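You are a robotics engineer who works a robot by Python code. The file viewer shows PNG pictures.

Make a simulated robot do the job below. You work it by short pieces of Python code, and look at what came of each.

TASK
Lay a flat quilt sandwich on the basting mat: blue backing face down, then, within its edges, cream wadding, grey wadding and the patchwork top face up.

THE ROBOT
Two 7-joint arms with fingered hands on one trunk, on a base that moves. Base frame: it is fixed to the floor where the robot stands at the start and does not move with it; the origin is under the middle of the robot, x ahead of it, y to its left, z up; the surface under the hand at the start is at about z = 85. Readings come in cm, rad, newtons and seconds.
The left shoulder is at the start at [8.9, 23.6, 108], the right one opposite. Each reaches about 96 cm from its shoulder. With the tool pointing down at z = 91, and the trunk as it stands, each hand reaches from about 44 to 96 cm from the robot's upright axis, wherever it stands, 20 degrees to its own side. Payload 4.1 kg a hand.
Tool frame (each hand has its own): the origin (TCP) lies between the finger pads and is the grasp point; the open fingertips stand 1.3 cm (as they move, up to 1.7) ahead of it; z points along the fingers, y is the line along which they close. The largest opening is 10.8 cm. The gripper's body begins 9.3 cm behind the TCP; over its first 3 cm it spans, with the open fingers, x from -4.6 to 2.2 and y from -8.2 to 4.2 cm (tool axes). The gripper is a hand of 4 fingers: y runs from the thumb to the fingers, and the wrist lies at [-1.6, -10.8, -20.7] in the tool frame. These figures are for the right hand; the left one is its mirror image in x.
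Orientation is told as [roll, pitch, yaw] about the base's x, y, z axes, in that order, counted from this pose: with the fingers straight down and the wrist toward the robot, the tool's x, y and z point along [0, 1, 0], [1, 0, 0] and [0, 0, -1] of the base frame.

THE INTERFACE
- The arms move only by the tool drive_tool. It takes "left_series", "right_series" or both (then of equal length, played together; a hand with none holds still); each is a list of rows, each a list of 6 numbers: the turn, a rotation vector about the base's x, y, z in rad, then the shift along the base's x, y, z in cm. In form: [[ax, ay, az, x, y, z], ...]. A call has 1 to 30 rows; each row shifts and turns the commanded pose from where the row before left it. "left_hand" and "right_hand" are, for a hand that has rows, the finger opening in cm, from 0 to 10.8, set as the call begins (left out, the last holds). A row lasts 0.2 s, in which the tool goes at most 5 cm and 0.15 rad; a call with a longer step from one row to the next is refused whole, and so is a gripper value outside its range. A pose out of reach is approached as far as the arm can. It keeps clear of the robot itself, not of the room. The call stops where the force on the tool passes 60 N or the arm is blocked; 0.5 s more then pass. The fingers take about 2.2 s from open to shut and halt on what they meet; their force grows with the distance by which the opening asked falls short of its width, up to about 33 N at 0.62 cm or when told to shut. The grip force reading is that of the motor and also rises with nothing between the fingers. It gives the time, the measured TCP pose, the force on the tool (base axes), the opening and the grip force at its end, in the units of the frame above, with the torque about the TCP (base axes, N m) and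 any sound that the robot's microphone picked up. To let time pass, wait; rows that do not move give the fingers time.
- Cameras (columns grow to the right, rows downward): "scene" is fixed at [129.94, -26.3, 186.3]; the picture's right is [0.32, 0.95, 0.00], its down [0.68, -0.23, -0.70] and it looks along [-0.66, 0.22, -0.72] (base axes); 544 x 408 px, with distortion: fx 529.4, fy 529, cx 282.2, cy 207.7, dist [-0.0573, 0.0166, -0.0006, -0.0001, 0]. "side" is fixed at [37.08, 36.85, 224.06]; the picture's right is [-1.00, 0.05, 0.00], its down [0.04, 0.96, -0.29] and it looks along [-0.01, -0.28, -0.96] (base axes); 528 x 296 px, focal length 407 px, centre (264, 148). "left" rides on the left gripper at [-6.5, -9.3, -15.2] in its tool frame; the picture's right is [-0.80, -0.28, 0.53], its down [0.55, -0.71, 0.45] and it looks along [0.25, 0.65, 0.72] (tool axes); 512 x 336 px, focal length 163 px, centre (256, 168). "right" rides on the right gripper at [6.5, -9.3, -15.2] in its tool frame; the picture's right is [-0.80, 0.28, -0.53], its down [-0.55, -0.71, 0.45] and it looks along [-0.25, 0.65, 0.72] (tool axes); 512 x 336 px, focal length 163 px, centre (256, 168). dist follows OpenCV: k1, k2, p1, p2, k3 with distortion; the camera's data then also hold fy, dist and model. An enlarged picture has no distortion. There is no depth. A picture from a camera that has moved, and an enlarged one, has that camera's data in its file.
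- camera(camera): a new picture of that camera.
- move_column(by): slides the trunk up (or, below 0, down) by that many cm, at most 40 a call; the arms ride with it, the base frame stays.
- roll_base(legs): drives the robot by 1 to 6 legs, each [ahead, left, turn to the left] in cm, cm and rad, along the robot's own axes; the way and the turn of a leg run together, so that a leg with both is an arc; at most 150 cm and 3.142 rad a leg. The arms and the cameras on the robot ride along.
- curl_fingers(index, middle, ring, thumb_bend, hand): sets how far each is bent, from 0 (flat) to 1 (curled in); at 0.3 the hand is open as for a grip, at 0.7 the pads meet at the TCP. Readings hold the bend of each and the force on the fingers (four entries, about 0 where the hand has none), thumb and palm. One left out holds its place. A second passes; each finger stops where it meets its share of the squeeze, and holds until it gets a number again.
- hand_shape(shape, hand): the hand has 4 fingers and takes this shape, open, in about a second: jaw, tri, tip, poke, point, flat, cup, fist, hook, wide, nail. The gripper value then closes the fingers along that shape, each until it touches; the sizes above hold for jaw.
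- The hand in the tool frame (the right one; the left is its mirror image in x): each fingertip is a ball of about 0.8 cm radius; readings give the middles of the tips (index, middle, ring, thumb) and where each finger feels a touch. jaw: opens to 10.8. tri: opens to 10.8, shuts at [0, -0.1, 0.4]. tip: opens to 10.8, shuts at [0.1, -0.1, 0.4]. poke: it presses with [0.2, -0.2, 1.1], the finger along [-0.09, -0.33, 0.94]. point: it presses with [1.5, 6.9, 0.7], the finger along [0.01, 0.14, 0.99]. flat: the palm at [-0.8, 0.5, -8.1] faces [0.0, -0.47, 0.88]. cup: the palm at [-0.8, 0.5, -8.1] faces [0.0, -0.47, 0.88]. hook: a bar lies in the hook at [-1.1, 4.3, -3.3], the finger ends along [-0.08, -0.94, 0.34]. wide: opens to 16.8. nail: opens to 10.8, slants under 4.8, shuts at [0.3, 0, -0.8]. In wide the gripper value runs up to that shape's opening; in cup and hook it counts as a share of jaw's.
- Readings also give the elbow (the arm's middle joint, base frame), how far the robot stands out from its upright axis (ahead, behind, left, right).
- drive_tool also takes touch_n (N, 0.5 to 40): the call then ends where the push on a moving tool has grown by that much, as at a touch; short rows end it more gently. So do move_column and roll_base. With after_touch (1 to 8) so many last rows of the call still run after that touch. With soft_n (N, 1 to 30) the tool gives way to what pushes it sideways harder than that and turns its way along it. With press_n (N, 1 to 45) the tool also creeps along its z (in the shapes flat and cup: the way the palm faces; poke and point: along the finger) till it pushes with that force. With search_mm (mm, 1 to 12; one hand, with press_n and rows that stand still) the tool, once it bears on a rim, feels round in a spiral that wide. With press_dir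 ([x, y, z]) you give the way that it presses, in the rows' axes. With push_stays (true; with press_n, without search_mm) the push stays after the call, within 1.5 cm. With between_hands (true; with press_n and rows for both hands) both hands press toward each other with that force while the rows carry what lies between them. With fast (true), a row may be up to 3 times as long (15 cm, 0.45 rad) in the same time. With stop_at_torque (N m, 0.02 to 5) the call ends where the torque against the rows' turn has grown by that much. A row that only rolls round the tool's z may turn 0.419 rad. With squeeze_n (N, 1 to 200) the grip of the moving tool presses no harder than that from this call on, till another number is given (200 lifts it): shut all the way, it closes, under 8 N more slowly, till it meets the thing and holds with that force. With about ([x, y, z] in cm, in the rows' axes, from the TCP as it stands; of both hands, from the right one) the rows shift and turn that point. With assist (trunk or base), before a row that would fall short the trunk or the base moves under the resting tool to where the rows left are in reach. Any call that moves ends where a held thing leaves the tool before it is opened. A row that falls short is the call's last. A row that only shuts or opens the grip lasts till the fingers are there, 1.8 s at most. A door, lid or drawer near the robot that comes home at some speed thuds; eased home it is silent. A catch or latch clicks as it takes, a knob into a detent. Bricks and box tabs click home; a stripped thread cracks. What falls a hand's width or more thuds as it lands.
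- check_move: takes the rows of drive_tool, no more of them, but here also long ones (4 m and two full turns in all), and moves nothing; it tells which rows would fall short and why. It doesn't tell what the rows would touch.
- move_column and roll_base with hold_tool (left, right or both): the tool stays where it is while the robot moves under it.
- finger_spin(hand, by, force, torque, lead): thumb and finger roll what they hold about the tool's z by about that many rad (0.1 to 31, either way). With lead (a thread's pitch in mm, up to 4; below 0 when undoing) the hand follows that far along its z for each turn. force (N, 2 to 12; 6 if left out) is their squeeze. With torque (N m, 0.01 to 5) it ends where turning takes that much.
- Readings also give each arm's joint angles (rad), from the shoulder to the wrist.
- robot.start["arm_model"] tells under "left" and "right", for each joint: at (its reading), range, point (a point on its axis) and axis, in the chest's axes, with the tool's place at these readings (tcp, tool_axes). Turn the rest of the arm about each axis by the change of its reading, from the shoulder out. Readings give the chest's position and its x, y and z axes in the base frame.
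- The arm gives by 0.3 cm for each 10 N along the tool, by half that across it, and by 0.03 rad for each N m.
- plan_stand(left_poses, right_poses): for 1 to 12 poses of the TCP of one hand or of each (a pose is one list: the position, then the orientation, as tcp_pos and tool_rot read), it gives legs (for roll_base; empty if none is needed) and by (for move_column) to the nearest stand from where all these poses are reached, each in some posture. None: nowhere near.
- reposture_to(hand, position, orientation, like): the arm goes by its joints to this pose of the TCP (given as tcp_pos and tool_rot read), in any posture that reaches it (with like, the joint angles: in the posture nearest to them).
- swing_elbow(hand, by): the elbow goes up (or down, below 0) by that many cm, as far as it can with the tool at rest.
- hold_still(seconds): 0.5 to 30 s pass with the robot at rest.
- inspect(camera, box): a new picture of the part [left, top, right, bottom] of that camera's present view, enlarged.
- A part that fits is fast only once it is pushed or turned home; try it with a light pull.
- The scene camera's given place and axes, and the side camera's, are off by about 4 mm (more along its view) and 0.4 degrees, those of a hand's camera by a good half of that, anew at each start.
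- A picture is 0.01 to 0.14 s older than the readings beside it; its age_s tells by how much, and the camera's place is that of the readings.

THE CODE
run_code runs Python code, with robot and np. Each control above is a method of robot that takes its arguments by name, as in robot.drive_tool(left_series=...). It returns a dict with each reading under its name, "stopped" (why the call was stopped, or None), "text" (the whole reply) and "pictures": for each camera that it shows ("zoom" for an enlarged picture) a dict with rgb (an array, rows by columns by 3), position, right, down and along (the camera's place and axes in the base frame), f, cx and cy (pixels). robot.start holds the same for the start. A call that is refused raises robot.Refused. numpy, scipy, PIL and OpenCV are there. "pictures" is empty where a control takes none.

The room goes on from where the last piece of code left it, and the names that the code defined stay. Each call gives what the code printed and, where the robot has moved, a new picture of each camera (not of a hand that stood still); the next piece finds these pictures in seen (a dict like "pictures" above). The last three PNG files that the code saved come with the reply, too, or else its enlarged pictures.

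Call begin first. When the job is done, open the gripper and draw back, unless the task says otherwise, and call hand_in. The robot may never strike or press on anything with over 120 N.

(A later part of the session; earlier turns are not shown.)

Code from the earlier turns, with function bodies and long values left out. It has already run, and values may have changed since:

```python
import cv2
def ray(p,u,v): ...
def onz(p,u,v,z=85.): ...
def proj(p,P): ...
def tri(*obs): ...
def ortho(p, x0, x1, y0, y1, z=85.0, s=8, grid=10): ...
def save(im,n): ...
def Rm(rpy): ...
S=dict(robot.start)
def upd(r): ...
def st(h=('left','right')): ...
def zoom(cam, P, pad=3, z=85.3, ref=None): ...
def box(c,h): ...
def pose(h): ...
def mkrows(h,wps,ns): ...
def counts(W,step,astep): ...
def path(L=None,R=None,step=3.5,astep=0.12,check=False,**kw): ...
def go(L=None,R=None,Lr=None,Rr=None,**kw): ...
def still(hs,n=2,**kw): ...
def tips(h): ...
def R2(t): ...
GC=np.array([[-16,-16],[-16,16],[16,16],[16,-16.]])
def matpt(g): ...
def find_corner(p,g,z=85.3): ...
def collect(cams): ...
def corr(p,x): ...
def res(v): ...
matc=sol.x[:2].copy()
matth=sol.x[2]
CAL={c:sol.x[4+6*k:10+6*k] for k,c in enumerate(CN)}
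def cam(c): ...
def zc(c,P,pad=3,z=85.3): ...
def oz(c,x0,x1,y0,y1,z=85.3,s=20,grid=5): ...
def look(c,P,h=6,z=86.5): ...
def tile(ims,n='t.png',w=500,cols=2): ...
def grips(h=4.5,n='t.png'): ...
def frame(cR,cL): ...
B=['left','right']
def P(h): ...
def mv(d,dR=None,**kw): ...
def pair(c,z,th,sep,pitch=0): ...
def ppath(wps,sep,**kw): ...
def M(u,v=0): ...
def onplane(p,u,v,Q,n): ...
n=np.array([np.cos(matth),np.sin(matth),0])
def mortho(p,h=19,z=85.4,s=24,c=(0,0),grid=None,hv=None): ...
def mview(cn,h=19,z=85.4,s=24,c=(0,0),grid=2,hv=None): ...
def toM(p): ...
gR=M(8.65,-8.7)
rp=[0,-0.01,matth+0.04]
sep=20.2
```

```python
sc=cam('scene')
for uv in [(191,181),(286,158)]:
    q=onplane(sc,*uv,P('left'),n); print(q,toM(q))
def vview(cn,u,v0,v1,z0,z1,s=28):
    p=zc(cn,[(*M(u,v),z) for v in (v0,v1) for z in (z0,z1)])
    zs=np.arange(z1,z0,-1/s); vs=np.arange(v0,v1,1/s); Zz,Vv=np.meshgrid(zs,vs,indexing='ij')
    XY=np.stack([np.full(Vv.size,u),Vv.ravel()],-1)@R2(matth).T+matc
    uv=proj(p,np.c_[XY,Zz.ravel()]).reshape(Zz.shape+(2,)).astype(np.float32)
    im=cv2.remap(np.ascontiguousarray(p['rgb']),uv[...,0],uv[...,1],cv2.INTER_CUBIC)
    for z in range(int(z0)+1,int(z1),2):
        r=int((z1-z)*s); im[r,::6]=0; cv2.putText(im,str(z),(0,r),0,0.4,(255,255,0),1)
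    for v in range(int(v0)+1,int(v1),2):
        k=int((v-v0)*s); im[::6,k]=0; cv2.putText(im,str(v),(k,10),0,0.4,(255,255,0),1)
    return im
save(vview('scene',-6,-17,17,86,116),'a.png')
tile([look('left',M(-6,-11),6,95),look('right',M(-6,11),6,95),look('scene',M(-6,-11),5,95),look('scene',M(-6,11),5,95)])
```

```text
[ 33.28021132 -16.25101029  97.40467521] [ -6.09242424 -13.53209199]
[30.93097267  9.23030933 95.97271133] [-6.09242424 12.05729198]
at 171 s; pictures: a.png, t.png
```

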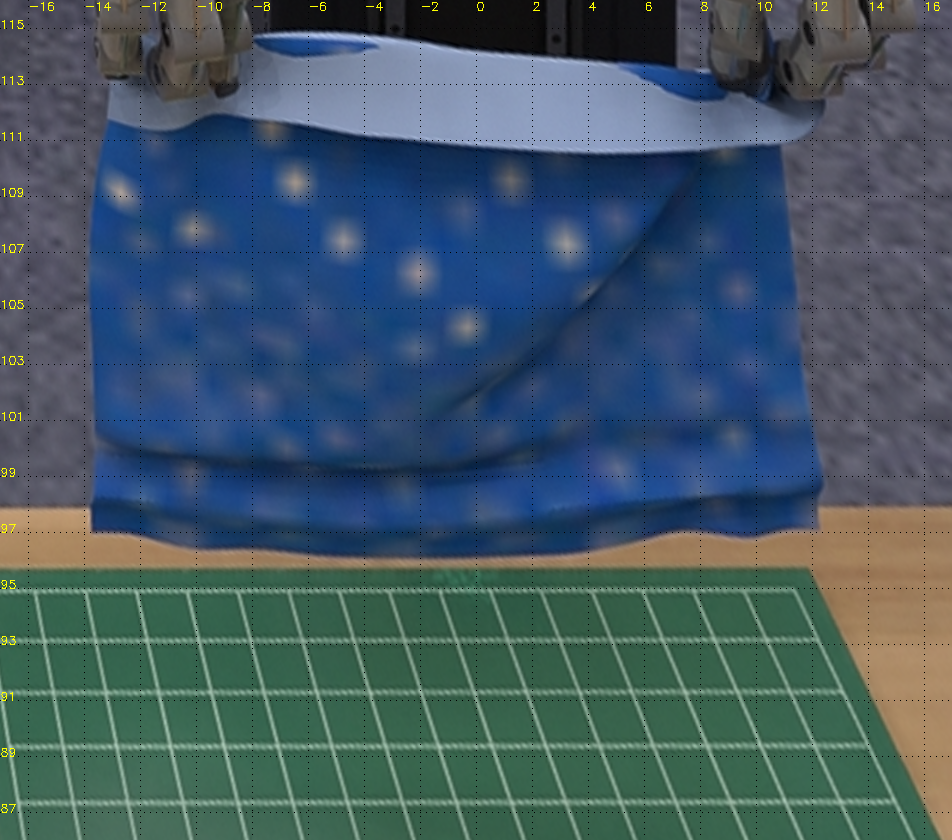

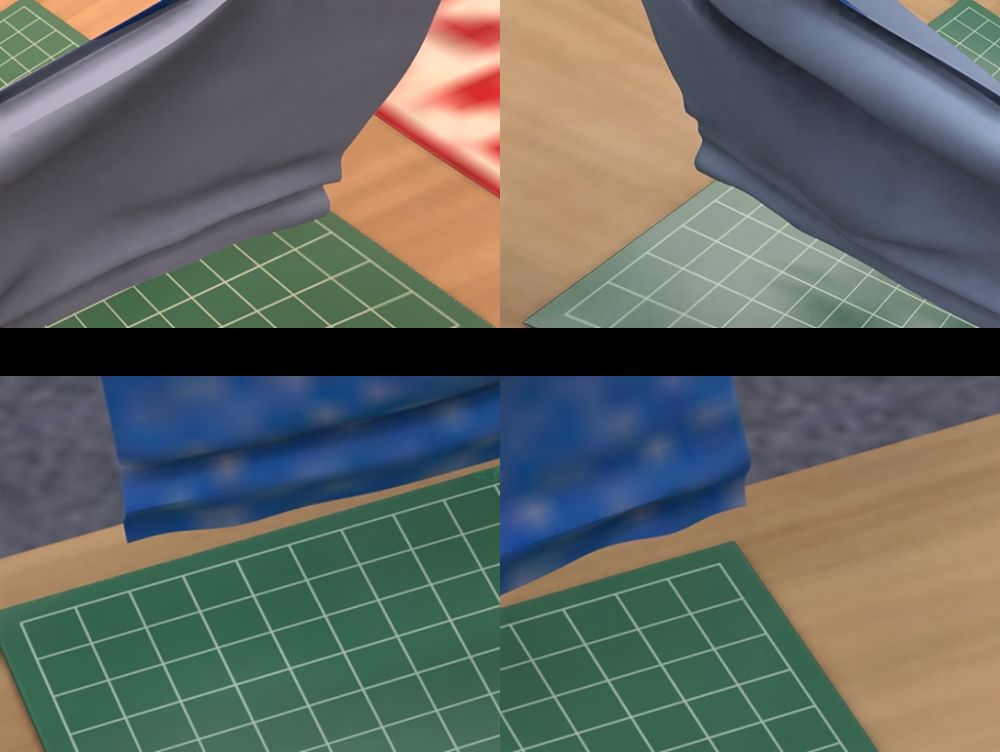

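```python
upd(robot.hold_still(seconds=4))
def lk(c,P,h=6,z=86.5): return zc(c,[(P[0]+a*h,P[1]+b*h,z+e) for a in(-1,1) for b in(-1,1) for e in(-1,2)])
Q=[lk('left',M(-6,-11),6,95),lk('right',M(-6,11),6,95),lk('scene',M(-6,-11),5,95),lk('scene',M(-6,11),5,95)]
print([q['rgb'].shape for q in Q])
tile([q['rgb'] for q in Q])
def tuv(q,u,v): k=q['rgb'].shape[1]/500; return (q,u*k,v*k)
a=tri(tuv(Q[0],327,215),tuv(Q[2],127,542-376)); b=tri(tuv(Q[1],197,165),tuv(Q[3],246,505-376))
print(a,toM(a),b,toM(b))
save(look('side',M(-6,0),15,99),'a.png')
```

```text
[(336, 512, 3), (336, 512, 3), (410, 544, 3), (410, 544, 3)]
[ 29.07442128 -16.05379105  93.056315  ] [-10.26234741 -12.94959218] [28.33770652 10.57874544 94.7446489 ] [-8.55094553 13.63810896]
at 175 s; pictures: scene, side, t.png, a.png
```

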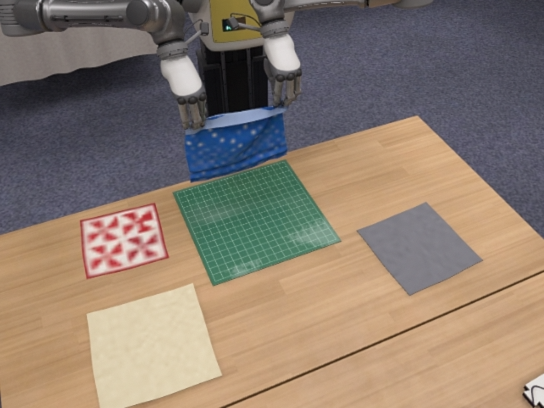

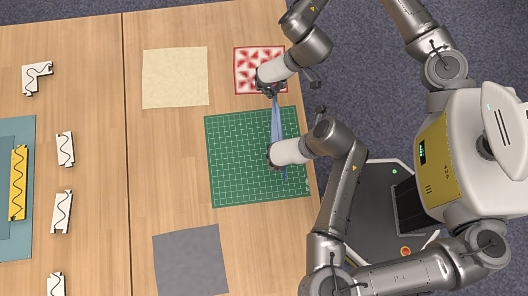

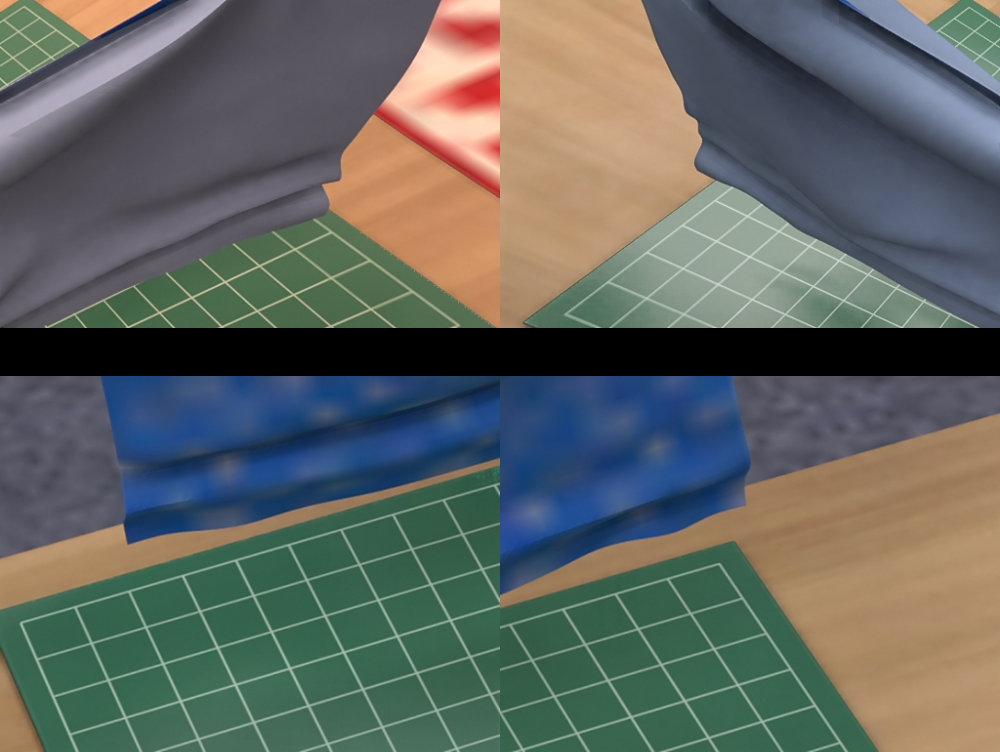

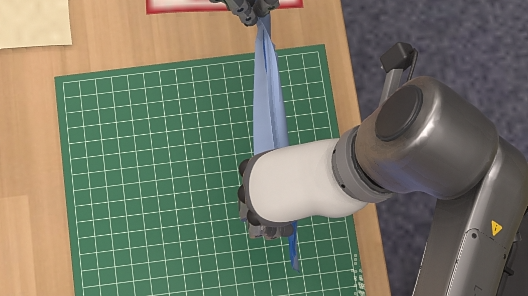

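```python
ppath([(M(-16,0),112,matth)],sep,step=1.5); still(B,2)
ppath([(M(-16,0),107,matth),(M(-13,0),102,matth),(M(-3,0),93,matth),(M(3,0),89,matth),(M(5.5,0),88,matth)],sep,step=1.0); st()
save(mview('scene'),'a.png'); save(mview('side'),'b.png')
```

```text
left pos [42.63, 8.47, 88.08] rot [-0.002, -0.003, 0.092] F [0.8, -0.8, 0.3] w 0.01 gf 33.0 ff [0.0, 0.0, 0.1, 0.1, 0.1, 0.1]
right pos [44.34, -11.65, 87.97] rot [-0.001, 0.004, 0.093] F [0.4, 0.7, 0.1] w 0.0 gf 33.5 ff [0.0, 0.0, 0.0, 0.1, 0.0, 0.0]
t 187.0 stopped None
at 187 s; pictures: scene, right, left, side, a.png, b.png
```

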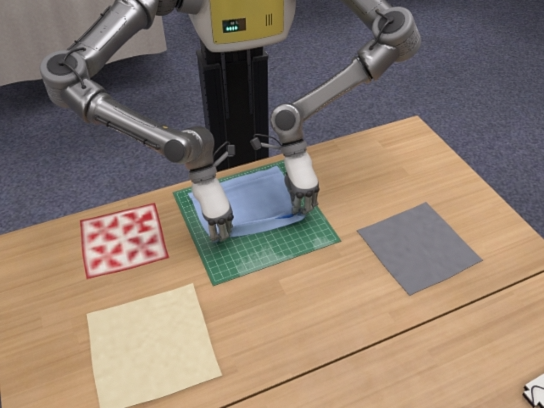

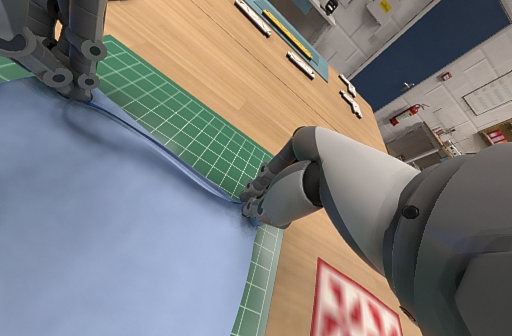

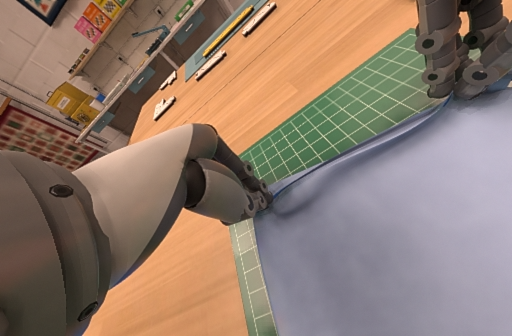

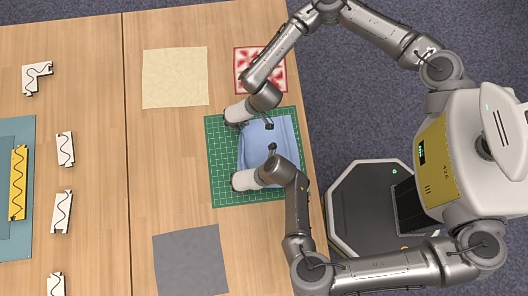

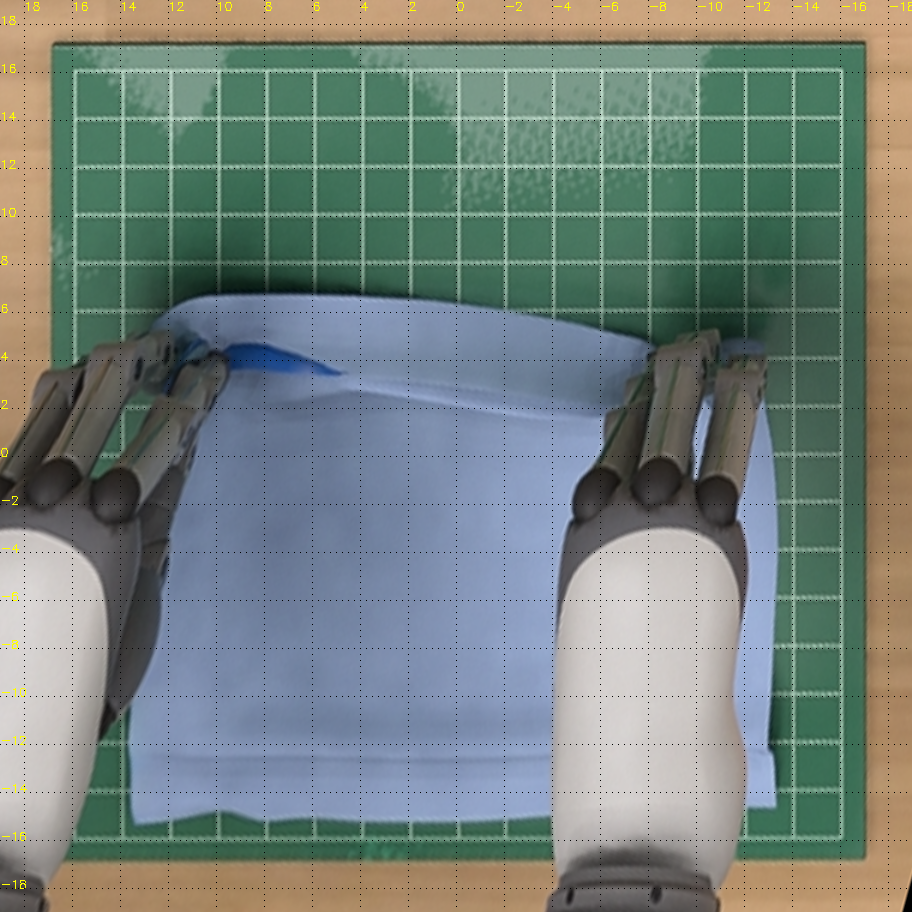

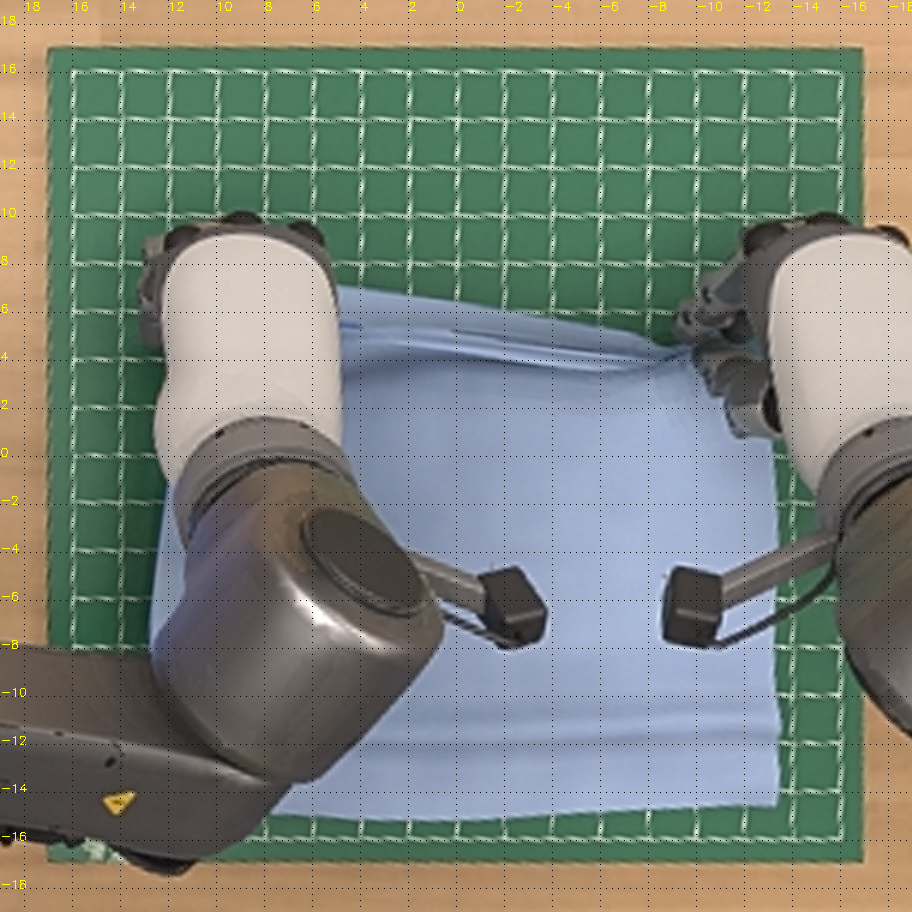

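```python
Um=np.array([np.cos(matth),np.sin(matth),0]); Vm=np.array([-np.sin(matth),np.cos(matth),0])
ppath([(M(8.3,0),88.6,matth)],sep,step=0.6)
ppath([(M(7.7,0),87.1,matth)],sep,step=0.4); st()
grips(h=6,n='t0.png')
r=still(B,5,press_n=4); st(); print(S['left_bend'],S['right_bend'])
row=[0,0,0,*(Um*0.45)]
r=upd(robot.drive_tool(left_series=[row]*5+[[0]*6]*2,right_series=[row]*5+[[0]*6]*2,left_hand=4.5,right_hand=4.5,press_n=4)); st()
print(tips('left'),tips('right'))
grips(h=6)
```

```text
left pos [44.8, 8.59, 87.04] rot [0.0, -0.002, 0.092] F [0.5, -0.4, 0.1] w 0.01 gf 32.8 ff [0.0, 0.0, 0.1, 0.1, 0.0, 0.0]
right pos [46.79, -11.64, 87.15] rot [0.001, 0.006, 0.092] F [0.4, 0.3, 1.9] w 0.0 gf 33.0 ff [0.0, 0.0, 0.1, 0.0, 0.0, 0.1]
t 190.4 stopped None
left pos [44.84, 8.52, 86.73] rot [0.0, -0.002, 0.094] F [-0.2, -0.3, 4.3] w 0.01 gf 32.8 ff [0.0, 0.1, 0.0, 0.0, 0.0, 0.0]
right pos [46.75, -11.63, 86.89] rot [0.001, 0.004, 0.092] F [0.7, -0.5, 3.9] w 0.0 gf 33.2 ff [0.1, 0.0, 0.1, 0.1, 0.0, 0.1]
t 191.9 stopped None
[0.71, 0.71, 0.72, 0.71] [0.7, 0.71, 0.72, 0.7]
left pos [46.99, 8.85, 86.62] rot [0.0, -0.001, 0.093] F [-0.1, -0.2, 4.8] w 4.29 gf 0.0 ff [0.1, 0.0, 0.0, 0.0, 0.0, 0.1]
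right pos [48.99, -11.36, 86.68] rot [0.0, 0.003, 0.093] F [-0.2, -0.7, 4.2] w 4.52 gf 0.0 ff [0.0, 0.1, 0.0, 0.0, 0.1, 0.0]
t 193.8 stopped None
[[50.02  8.24 86.16]
 [49.87 10.03 86.29]
 [49.92 11.95 86.57]
 [43.81  8.9  86.32]] [[ 51.88 -10.13  86.35]
 [ 52.04 -12.07  86.27]
 [ 52.26 -13.82  86.7 ]
 [ 45.97 -11.93  86.38]]
at 194 s; pictures: scene, right, left, side, t0.png, t.png
```

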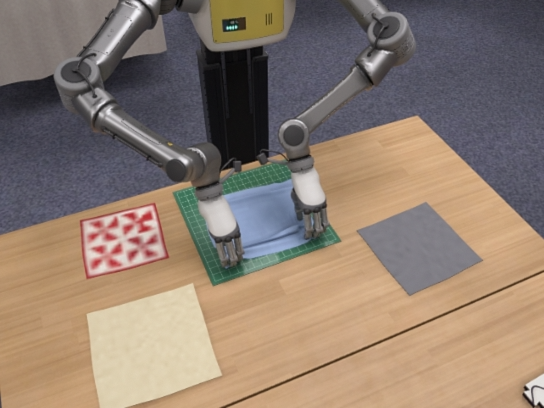

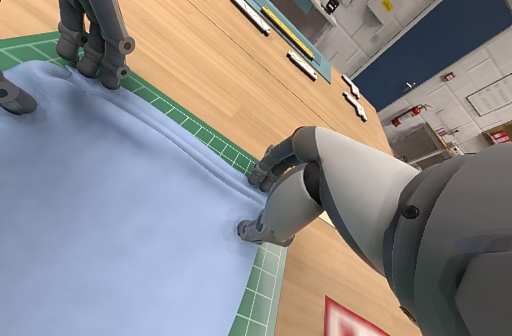

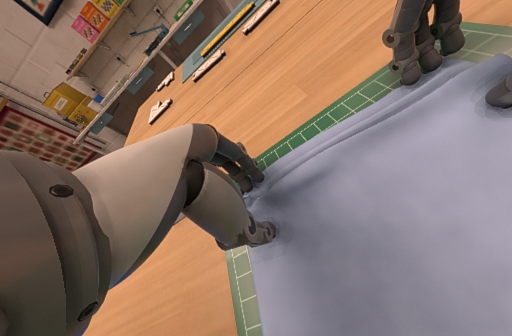

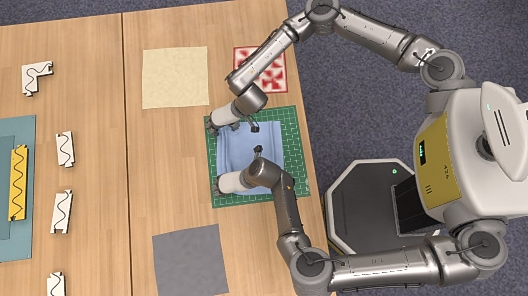

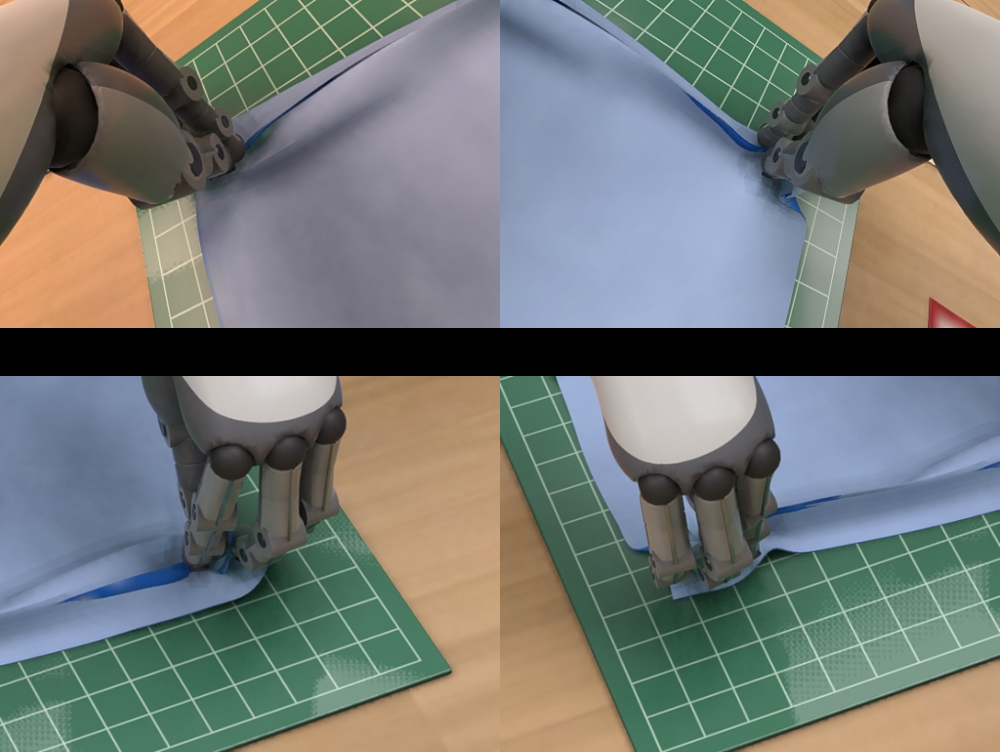

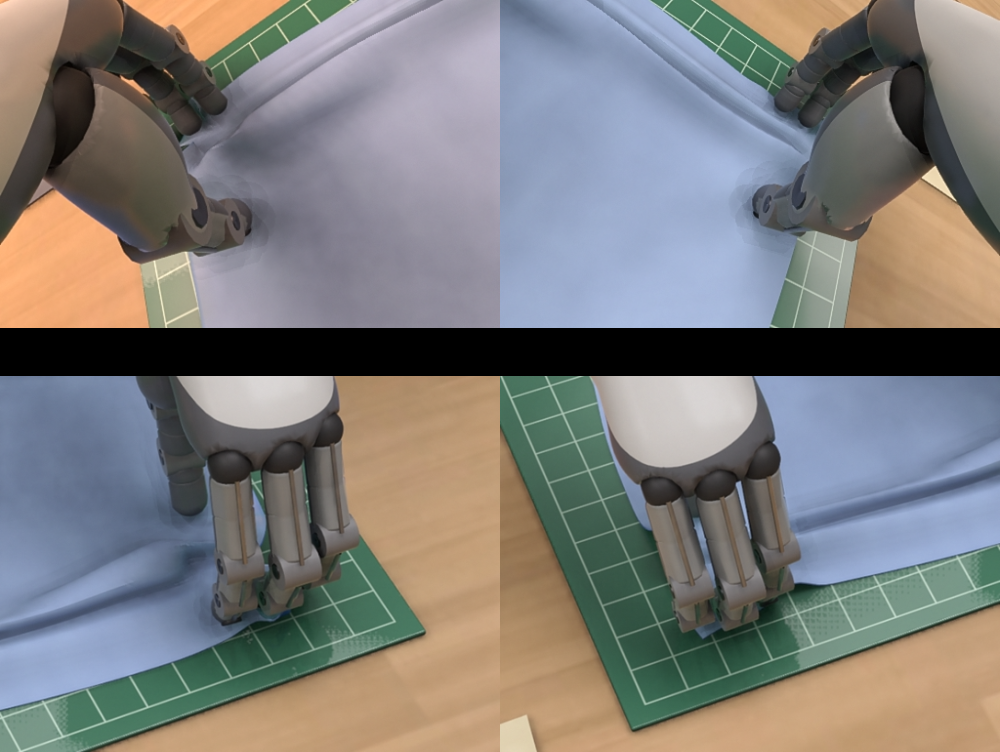

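```python
mv(np.array([0,0,6]),step=1.5)
def park(): go(L=[*M(-8,26),106],R=[*M(-8,-27),106],Lr=[0,0,matth],Rr=[0,0,matth])
park()
save(mview('scene',grid=None),'a.png'); save(mview('side',grid=None),'b.png')
tile([look('left',M(0,0),15,85.5),look('right',M(0,0),15,85.5)],w=512)
```

```text
at 198 s; pictures: scene, right, left, side, a.png, b.png, t.png
```

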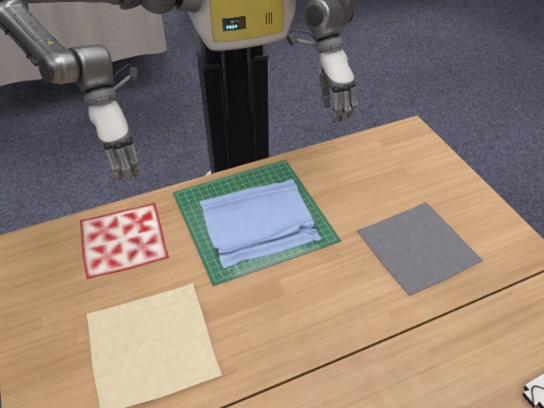

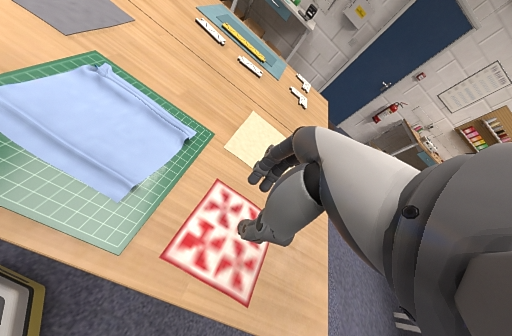

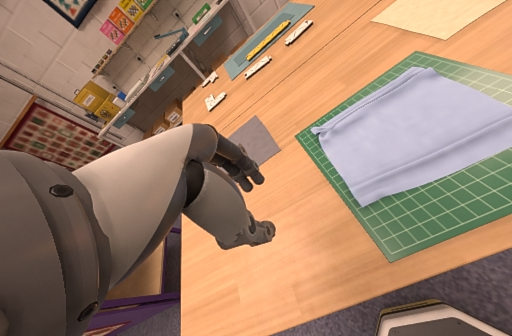

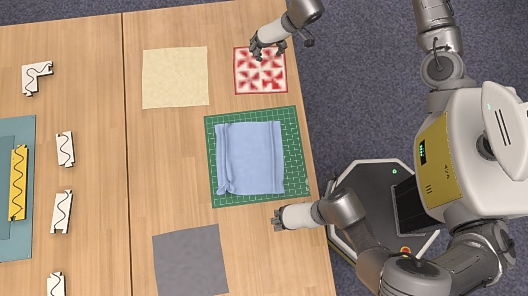

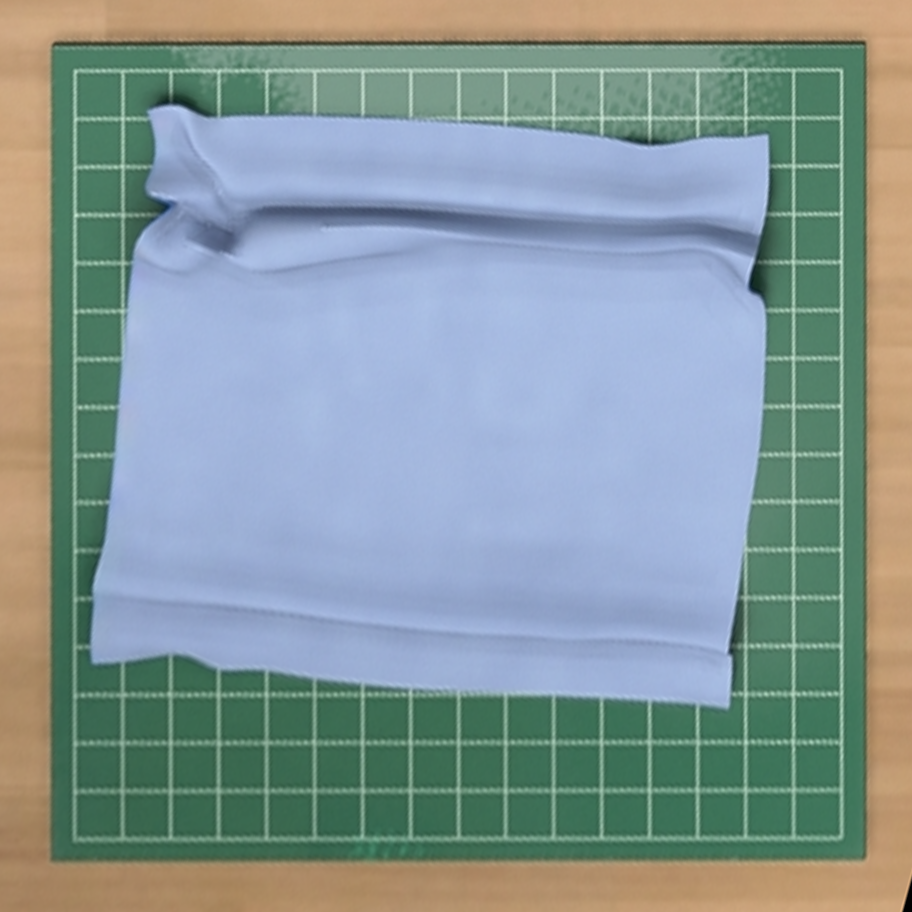

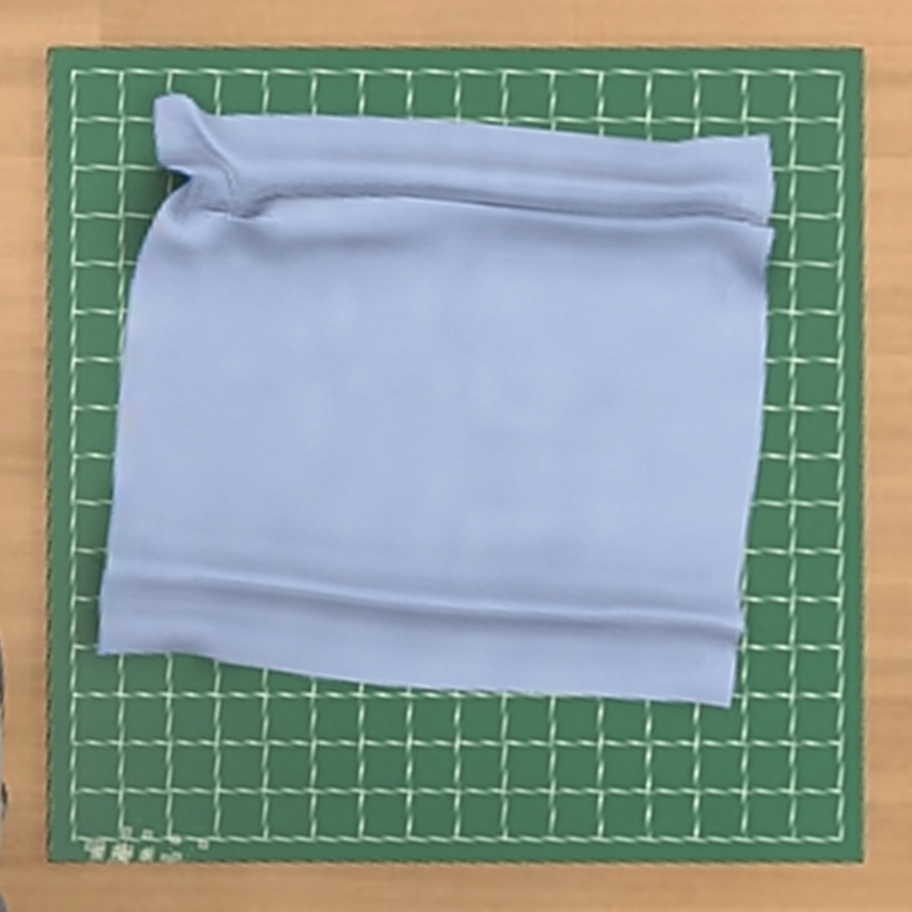

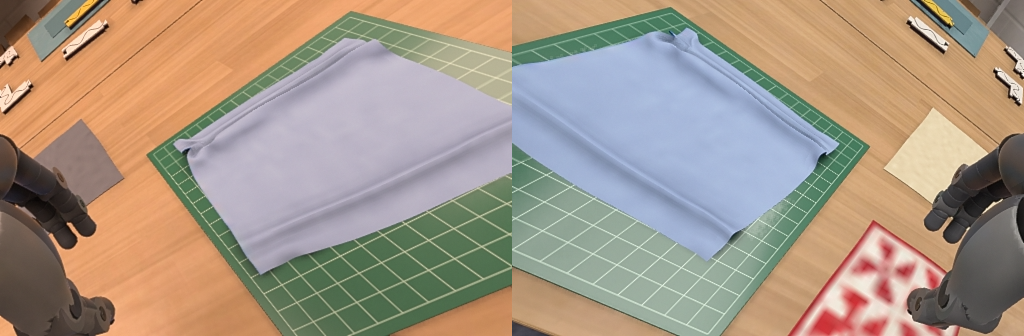

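```python
r=upd(robot.roll_base(legs=[[-2,-17,0.08]],hold_tool='both')); print(r['robot x, y, heading'],r['stopped']); st()
r0=[0,0,matth]
path(R=[([*M(11.8,-11),92],r0)],L=[([*M(-9,-9.3),92],r0)],check=True)
path(L=[([*M(12.5,10),92],r0)],R=[([*M(-7.5,13),92],r0)],check=True)
```

```text
[-22.58, 10.72, 0.01] None
left pos [28.36, 22.22, 106.13] rot [0.001, 0.005, 0.091] F [-0.7, -0.1, 0.6] w 4.43 gf 0.2 ff [0.0, 0.0, 0.1, 0.1, 0.0, 0.0]
right pos [32.62, -29.84, 105.91] rot [0.001, -0.002, 0.091] F [0.6, 0.0, 0.3] w 4.48 gf 0.0 ff [0.0, 0.1, 0.0, 0.2, 0.0, 0.0]
t 199.8 stopped None
every row is in reach
left fingertips at the last pose, as now bent (base frame): [[33.1, -12.7, 91.5], [33.0, -10.9, 91.4], [32.8, -9.1, 91.9], [27.0, -12.2, 91.6]]
right fingertips at the last pose, as now bent (base frame): [[53.8, -11.0, 91.6], [54.0, -12.8, 91.6], [54.1, -14.5, 92.0], [47.9, -12.7, 91.7]]
every row is in reach
left fingertips at the last pose, as now bent (base frame): [[52.7, 8.5, 91.5], [52.6, 10.3, 91.4], [52.4, 12.1, 91.9], [46.6, 9.0, 91.6]]
right fingertips at the last pose, as now bent (base frame): [[32.4, 11.2, 91.6], [32.6, 9.3, 91.6], [32.7, 7.6, 92.0], [26.5, 9.4, 91.7]]
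at 200 s; pictures: scene, side
```

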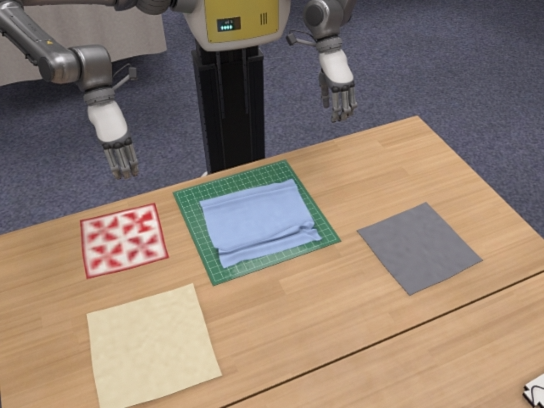

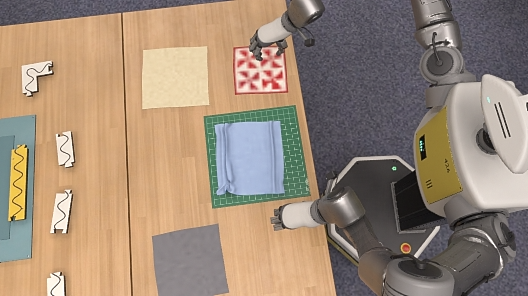

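```python
print(r['text'][:400]); print('...',r['text'][-500:])
r=upd(robot.roll_base(legs=[[-2,-16,0.08]])); print(r['robot x, y, heading'],r['stopped']); st()
path(R=[([*M(11.8,-11),92],r0)],L=[([*M(-9,-9.3),92],r0)],check=True)
```

```text
time_s: 199.8
left_tcp_pos: [28.36, 22.22, 106.13]
left_tool_rot: [0.001, 0.005, 0.091]
left_contact_force: [-0.7, -0.1, 0.6]
left_torque: [0.04, -0.02, 0.0]
left_width: 4.43
left_gripper_force: 0.2
left_shape: jaw
left_bend: [0.53, 0.53, 0.53, 0.54]
left_finger forces: [0.0, 0.0, 0.1, 0.1, 0.0, 0.0]
left_fingertips: [[-0.82, 2.93, 0.41], [0.97, 3.02, 0.5], [2.81, 3.2, 0.05], [0.35, -3.04, 0.29]]

... .1, 0.0, 0.2, 0.0, 0.0]
right_fingertips: [[0.96, 2.99, 0.32], [-0.99, 2.97, 0.4], [-2.75, 3.03, -0.03], [-0.29, -3.02, 0.31]]
right_joint angles: [1.031, 1.742, -1.105, 1.958, -1.716, 0.803, -2.597]
right_elbow: [-5.55, -49.62, 134.12]
trunk travel left (down, up): [-75.4, 18.6]
robot x, y, heading: [-22.58, 10.72, 0.01]
stands out: [61.6, 28.9, 38.4, 68.4]
chest position: [-21.81, 10.08, 124.81]
chest axes: [[1.0, 0.008, -0.0032], [-0.008, 1.0, 0.0023], [0.0032, -0.0022, 1.0]]
cut short: leg 1
[-23.36, -5.77, 0.085] None
left pos [26.06, 10.02, 105.96] rot [-0.001, 0.004, 0.169] F [-0.2, 0.1, -0.1] w 4.43 gf 0.1 ff [0.2, 0.0, 0.0, 0.0, 0.0, 0.1]
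right pos [34.24, -41.7, 105.89] rot [0.003, -0.002, 0.165] F [-0.8, 0.7, 0.8] w 4.48 gf 0.1 ff [0.1, 0.1, 0.1, 0.0, 0.1, 0.1]
t 201.9 stopped None
every row is in reach
left fingertips at the last pose, as now bent (base frame): [[33.0, -12.9, 91.6], [33.0, -11.1, 91.5], [32.8, -9.3, 92.0], [27.0, -12.3, 91.7]]
right fingertips at the last pose, as now bent (base frame): [[53.8, -11.0, 91.6], [54.0, -12.9, 91.6], [54.1, -14.6, 92.0], [47.9, -12.7, 91.7]]
at 202 s; pictures: scene, right, left, side
```

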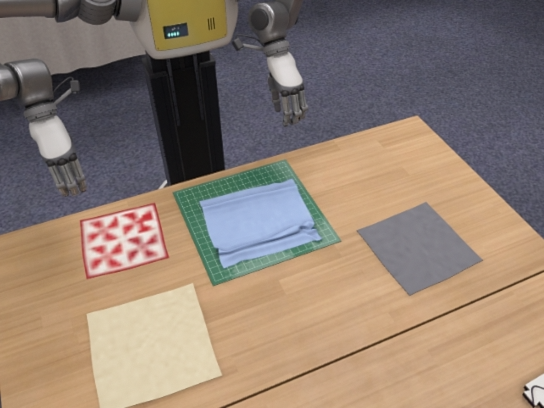

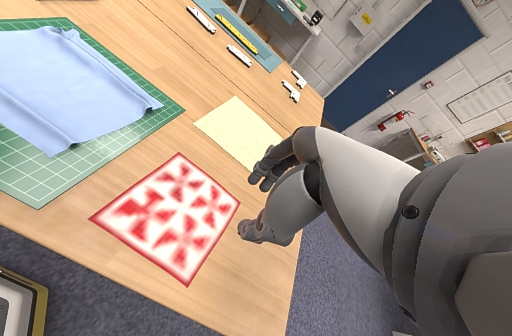

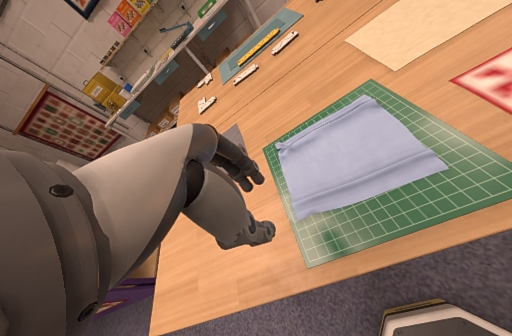

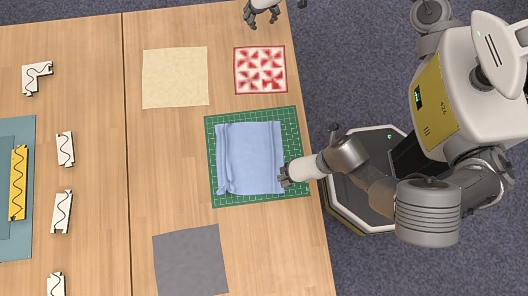

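```python
def chk():
    for c in ('left','right'):
        ref=robot.camera(camera=c)['pictures'][c]; H,W=ref['rgb'].shape[:2]
        for i,g in enumerate(GC):
            m=matpt(g); uv=proj(ref,[*m,85.3])[0]
            if not(8<uv[0]<W-8 and 8<uv[1]<H-8): continue
            q,s_=find_corner(corr(zoom(c,box(m,4),ref=ref),CAL[c]),g,85.26)
            if s_>0.6: print(c,i,(toM(q)-g).round(2),end=' | ')
    print()
chk()
def stroke(h,d,n,N,**kw):
    row=[0,0,0,*[float(x) for x in np.array(d)/n]]
    return upd(robot.drive_tool(**{h+'_series':[row]*n},press_n=N,**kw))
go(R=[*M(11.8,-11),92],Rr=r0,right_hand=0.7)
go(L=[*M(-9,-9.3),92],Lr=r0,left_hand=0.7)
go(R=[*M(11.8,-11),87.2],L=[*M(-9,-9.3),87.2],step=1.2)
still(['right'],7,press_n=6,push_stays=True); st('right')
still(['left'],7,press_n=3); st()
ims=[mview('scene',s=13,grid=None)]
for k in range(3):
    stroke('left',-1.4*Um,4,3); st(); ims.append(mview('scene',s=13,grid=None))
tile(ims,w=494)
```

```text
left 1 [0.14 0.05] | left 2 [0.18 0.08] | left 3 [0.24 0.04] | right 0 [0.04 0.06] | right 2 [ 0.01 -0.24] | right 3 [ 0.02 -0.1 ] | 
right pos [50.86, -11.7, 86.63] rot [-0.003, 0.002, 0.091] F [-1.4, 0.4, 6.3] w 0.67 gf 0.0 ff [0.0, 0.1, 0.0, 0.0, 0.0, 0.0]
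t 210.4 stopped None
left pos [29.98, -12.3, 86.64] rot [-0.002, -0.006, 0.09] F [0.3, 0.3, 3.9] w 0.58 gf 0.1 ff [0.1, 0.1, 0.0, 0.0, 1.2, 0.1]
right pos [50.79, -11.82, 86.57] rot [-0.004, 0.0, 0.09] F [0.0, -0.8, 7.3] w 0.57 gf 3.5 ff [0.1, 0.1, 0.0, 0.0, 0.1, 0.0]
t 212.3 stopped None
left pos [28.57, -12.35, 86.7] rot [0.0, -0.006, 0.09] F [0.8, -0.1, 2.4] w 0.65 gf 0.0 ff [0.1, 0.1, 0.1, 0.0, 0.5, 0.0]
right pos [50.85, -11.93, 86.58] rot [-0.004, 0.0, 0.09] F [0.7, -0.9, 6.5] w 0.4 gf 0.8 ff [0.0, 0.0, 0.1, 0.1, 0.1, 0.0]
t 213.7 stopped None
left pos [27.22, -12.53, 86.67] rot [0.004, -0.007, 0.093] F [0.4, 0.2, 1.3] w 0.66 gf 0.0 ff [0.0, 0.1, 0.1, 0.0, 1.1, 0.1]
right pos [50.81, -11.91, 86.59] rot [-0.002, 0.002, 0.09] F [0.3, -0.3, 6.9] w 0.4 gf 1.6 ff [0.0, 0.0, 0.0, 0.0, 0.0, 0.0]
t 215.0 stopped None
left pos [25.87, -12.62, 86.63] rot [0.003, -0.009, 0.095] F [3.3, 0.9, 5.0] w 0.78 gf 0.0 ff [0.0, 0.0, 0.0, 0.1, 0.1, 0.0]
right pos [50.85, -11.91, 86.6] rot [-0.002, 0.002, 0.09] F [-1.5, 0.4, 5.7] w 0.39 gf 0.8 ff [0.1, 0.0, 0.0, 0.0, 0.0, 0.0]
t 216.3 stopped None
at 216 s; pictures: scene, right, left, side, t.png
```

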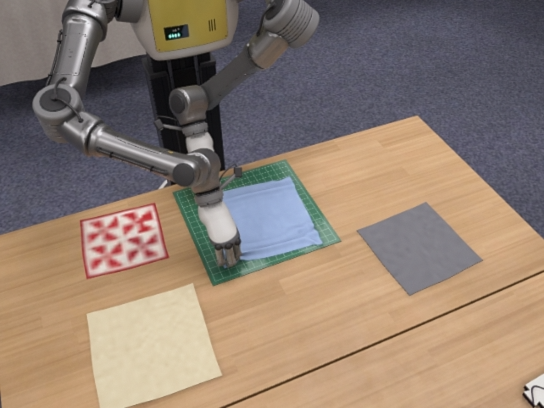

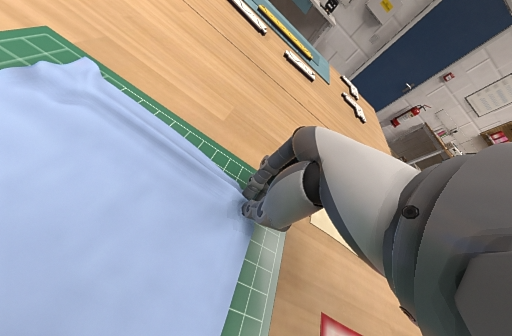

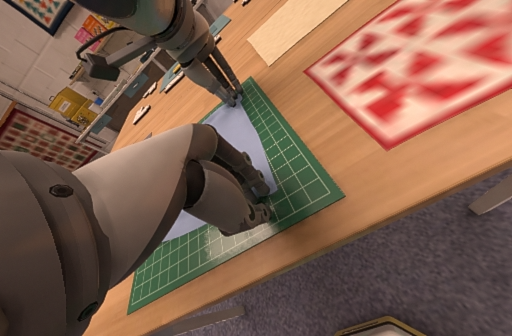

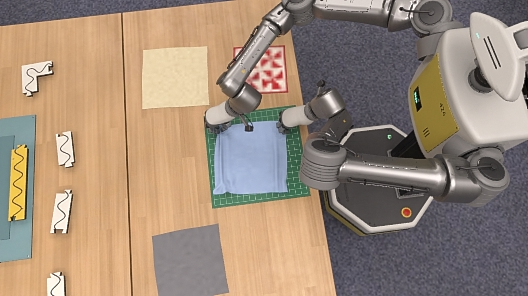

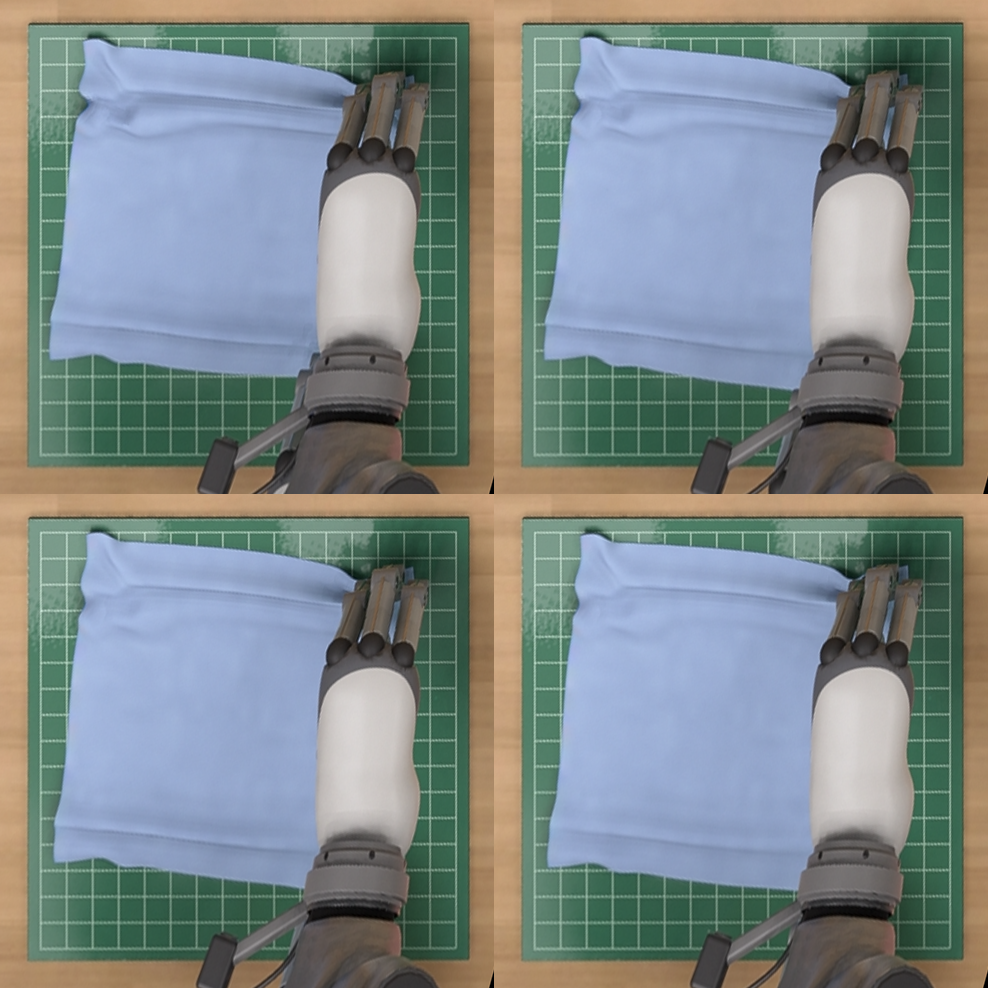

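```python
go(L=P('left')+[0,0,6],step=1.2,left_hand=2.5)
go(R=P('right')+[0,0,6],step=0.8,right_hand=2.5); st()
go(L=[*M(-10,15),102],Lr=r0); park()
def both(n='t.png',s=13.5,grid=None,z=85.4): 
    save(np.hstack([mview('scene',s=s,grid=grid,z=z),mview('side',s=s,grid=grid,z=z)]),n)
both(s=18)
```

```text
left pos [25.91, -12.6, 92.5] rot [0.003, -0.005, 0.091] F [0.0, 1.2, 1.3] w 2.44 gf 0.1 ff [0.0, 0.0, 0.0, 0.0, 0.1, 0.1]
right pos [50.88, -11.84, 92.32] rot [-0.002, 0.002, 0.092] F [0.1, -1.5, 0.2] w 2.54 gf 0.0 ff [0.0, 0.0, 0.0, 0.0, 0.0, 0.0]
t 220.6 stopped None
at 226 s; pictures: scene, right, left, side, t.png
```

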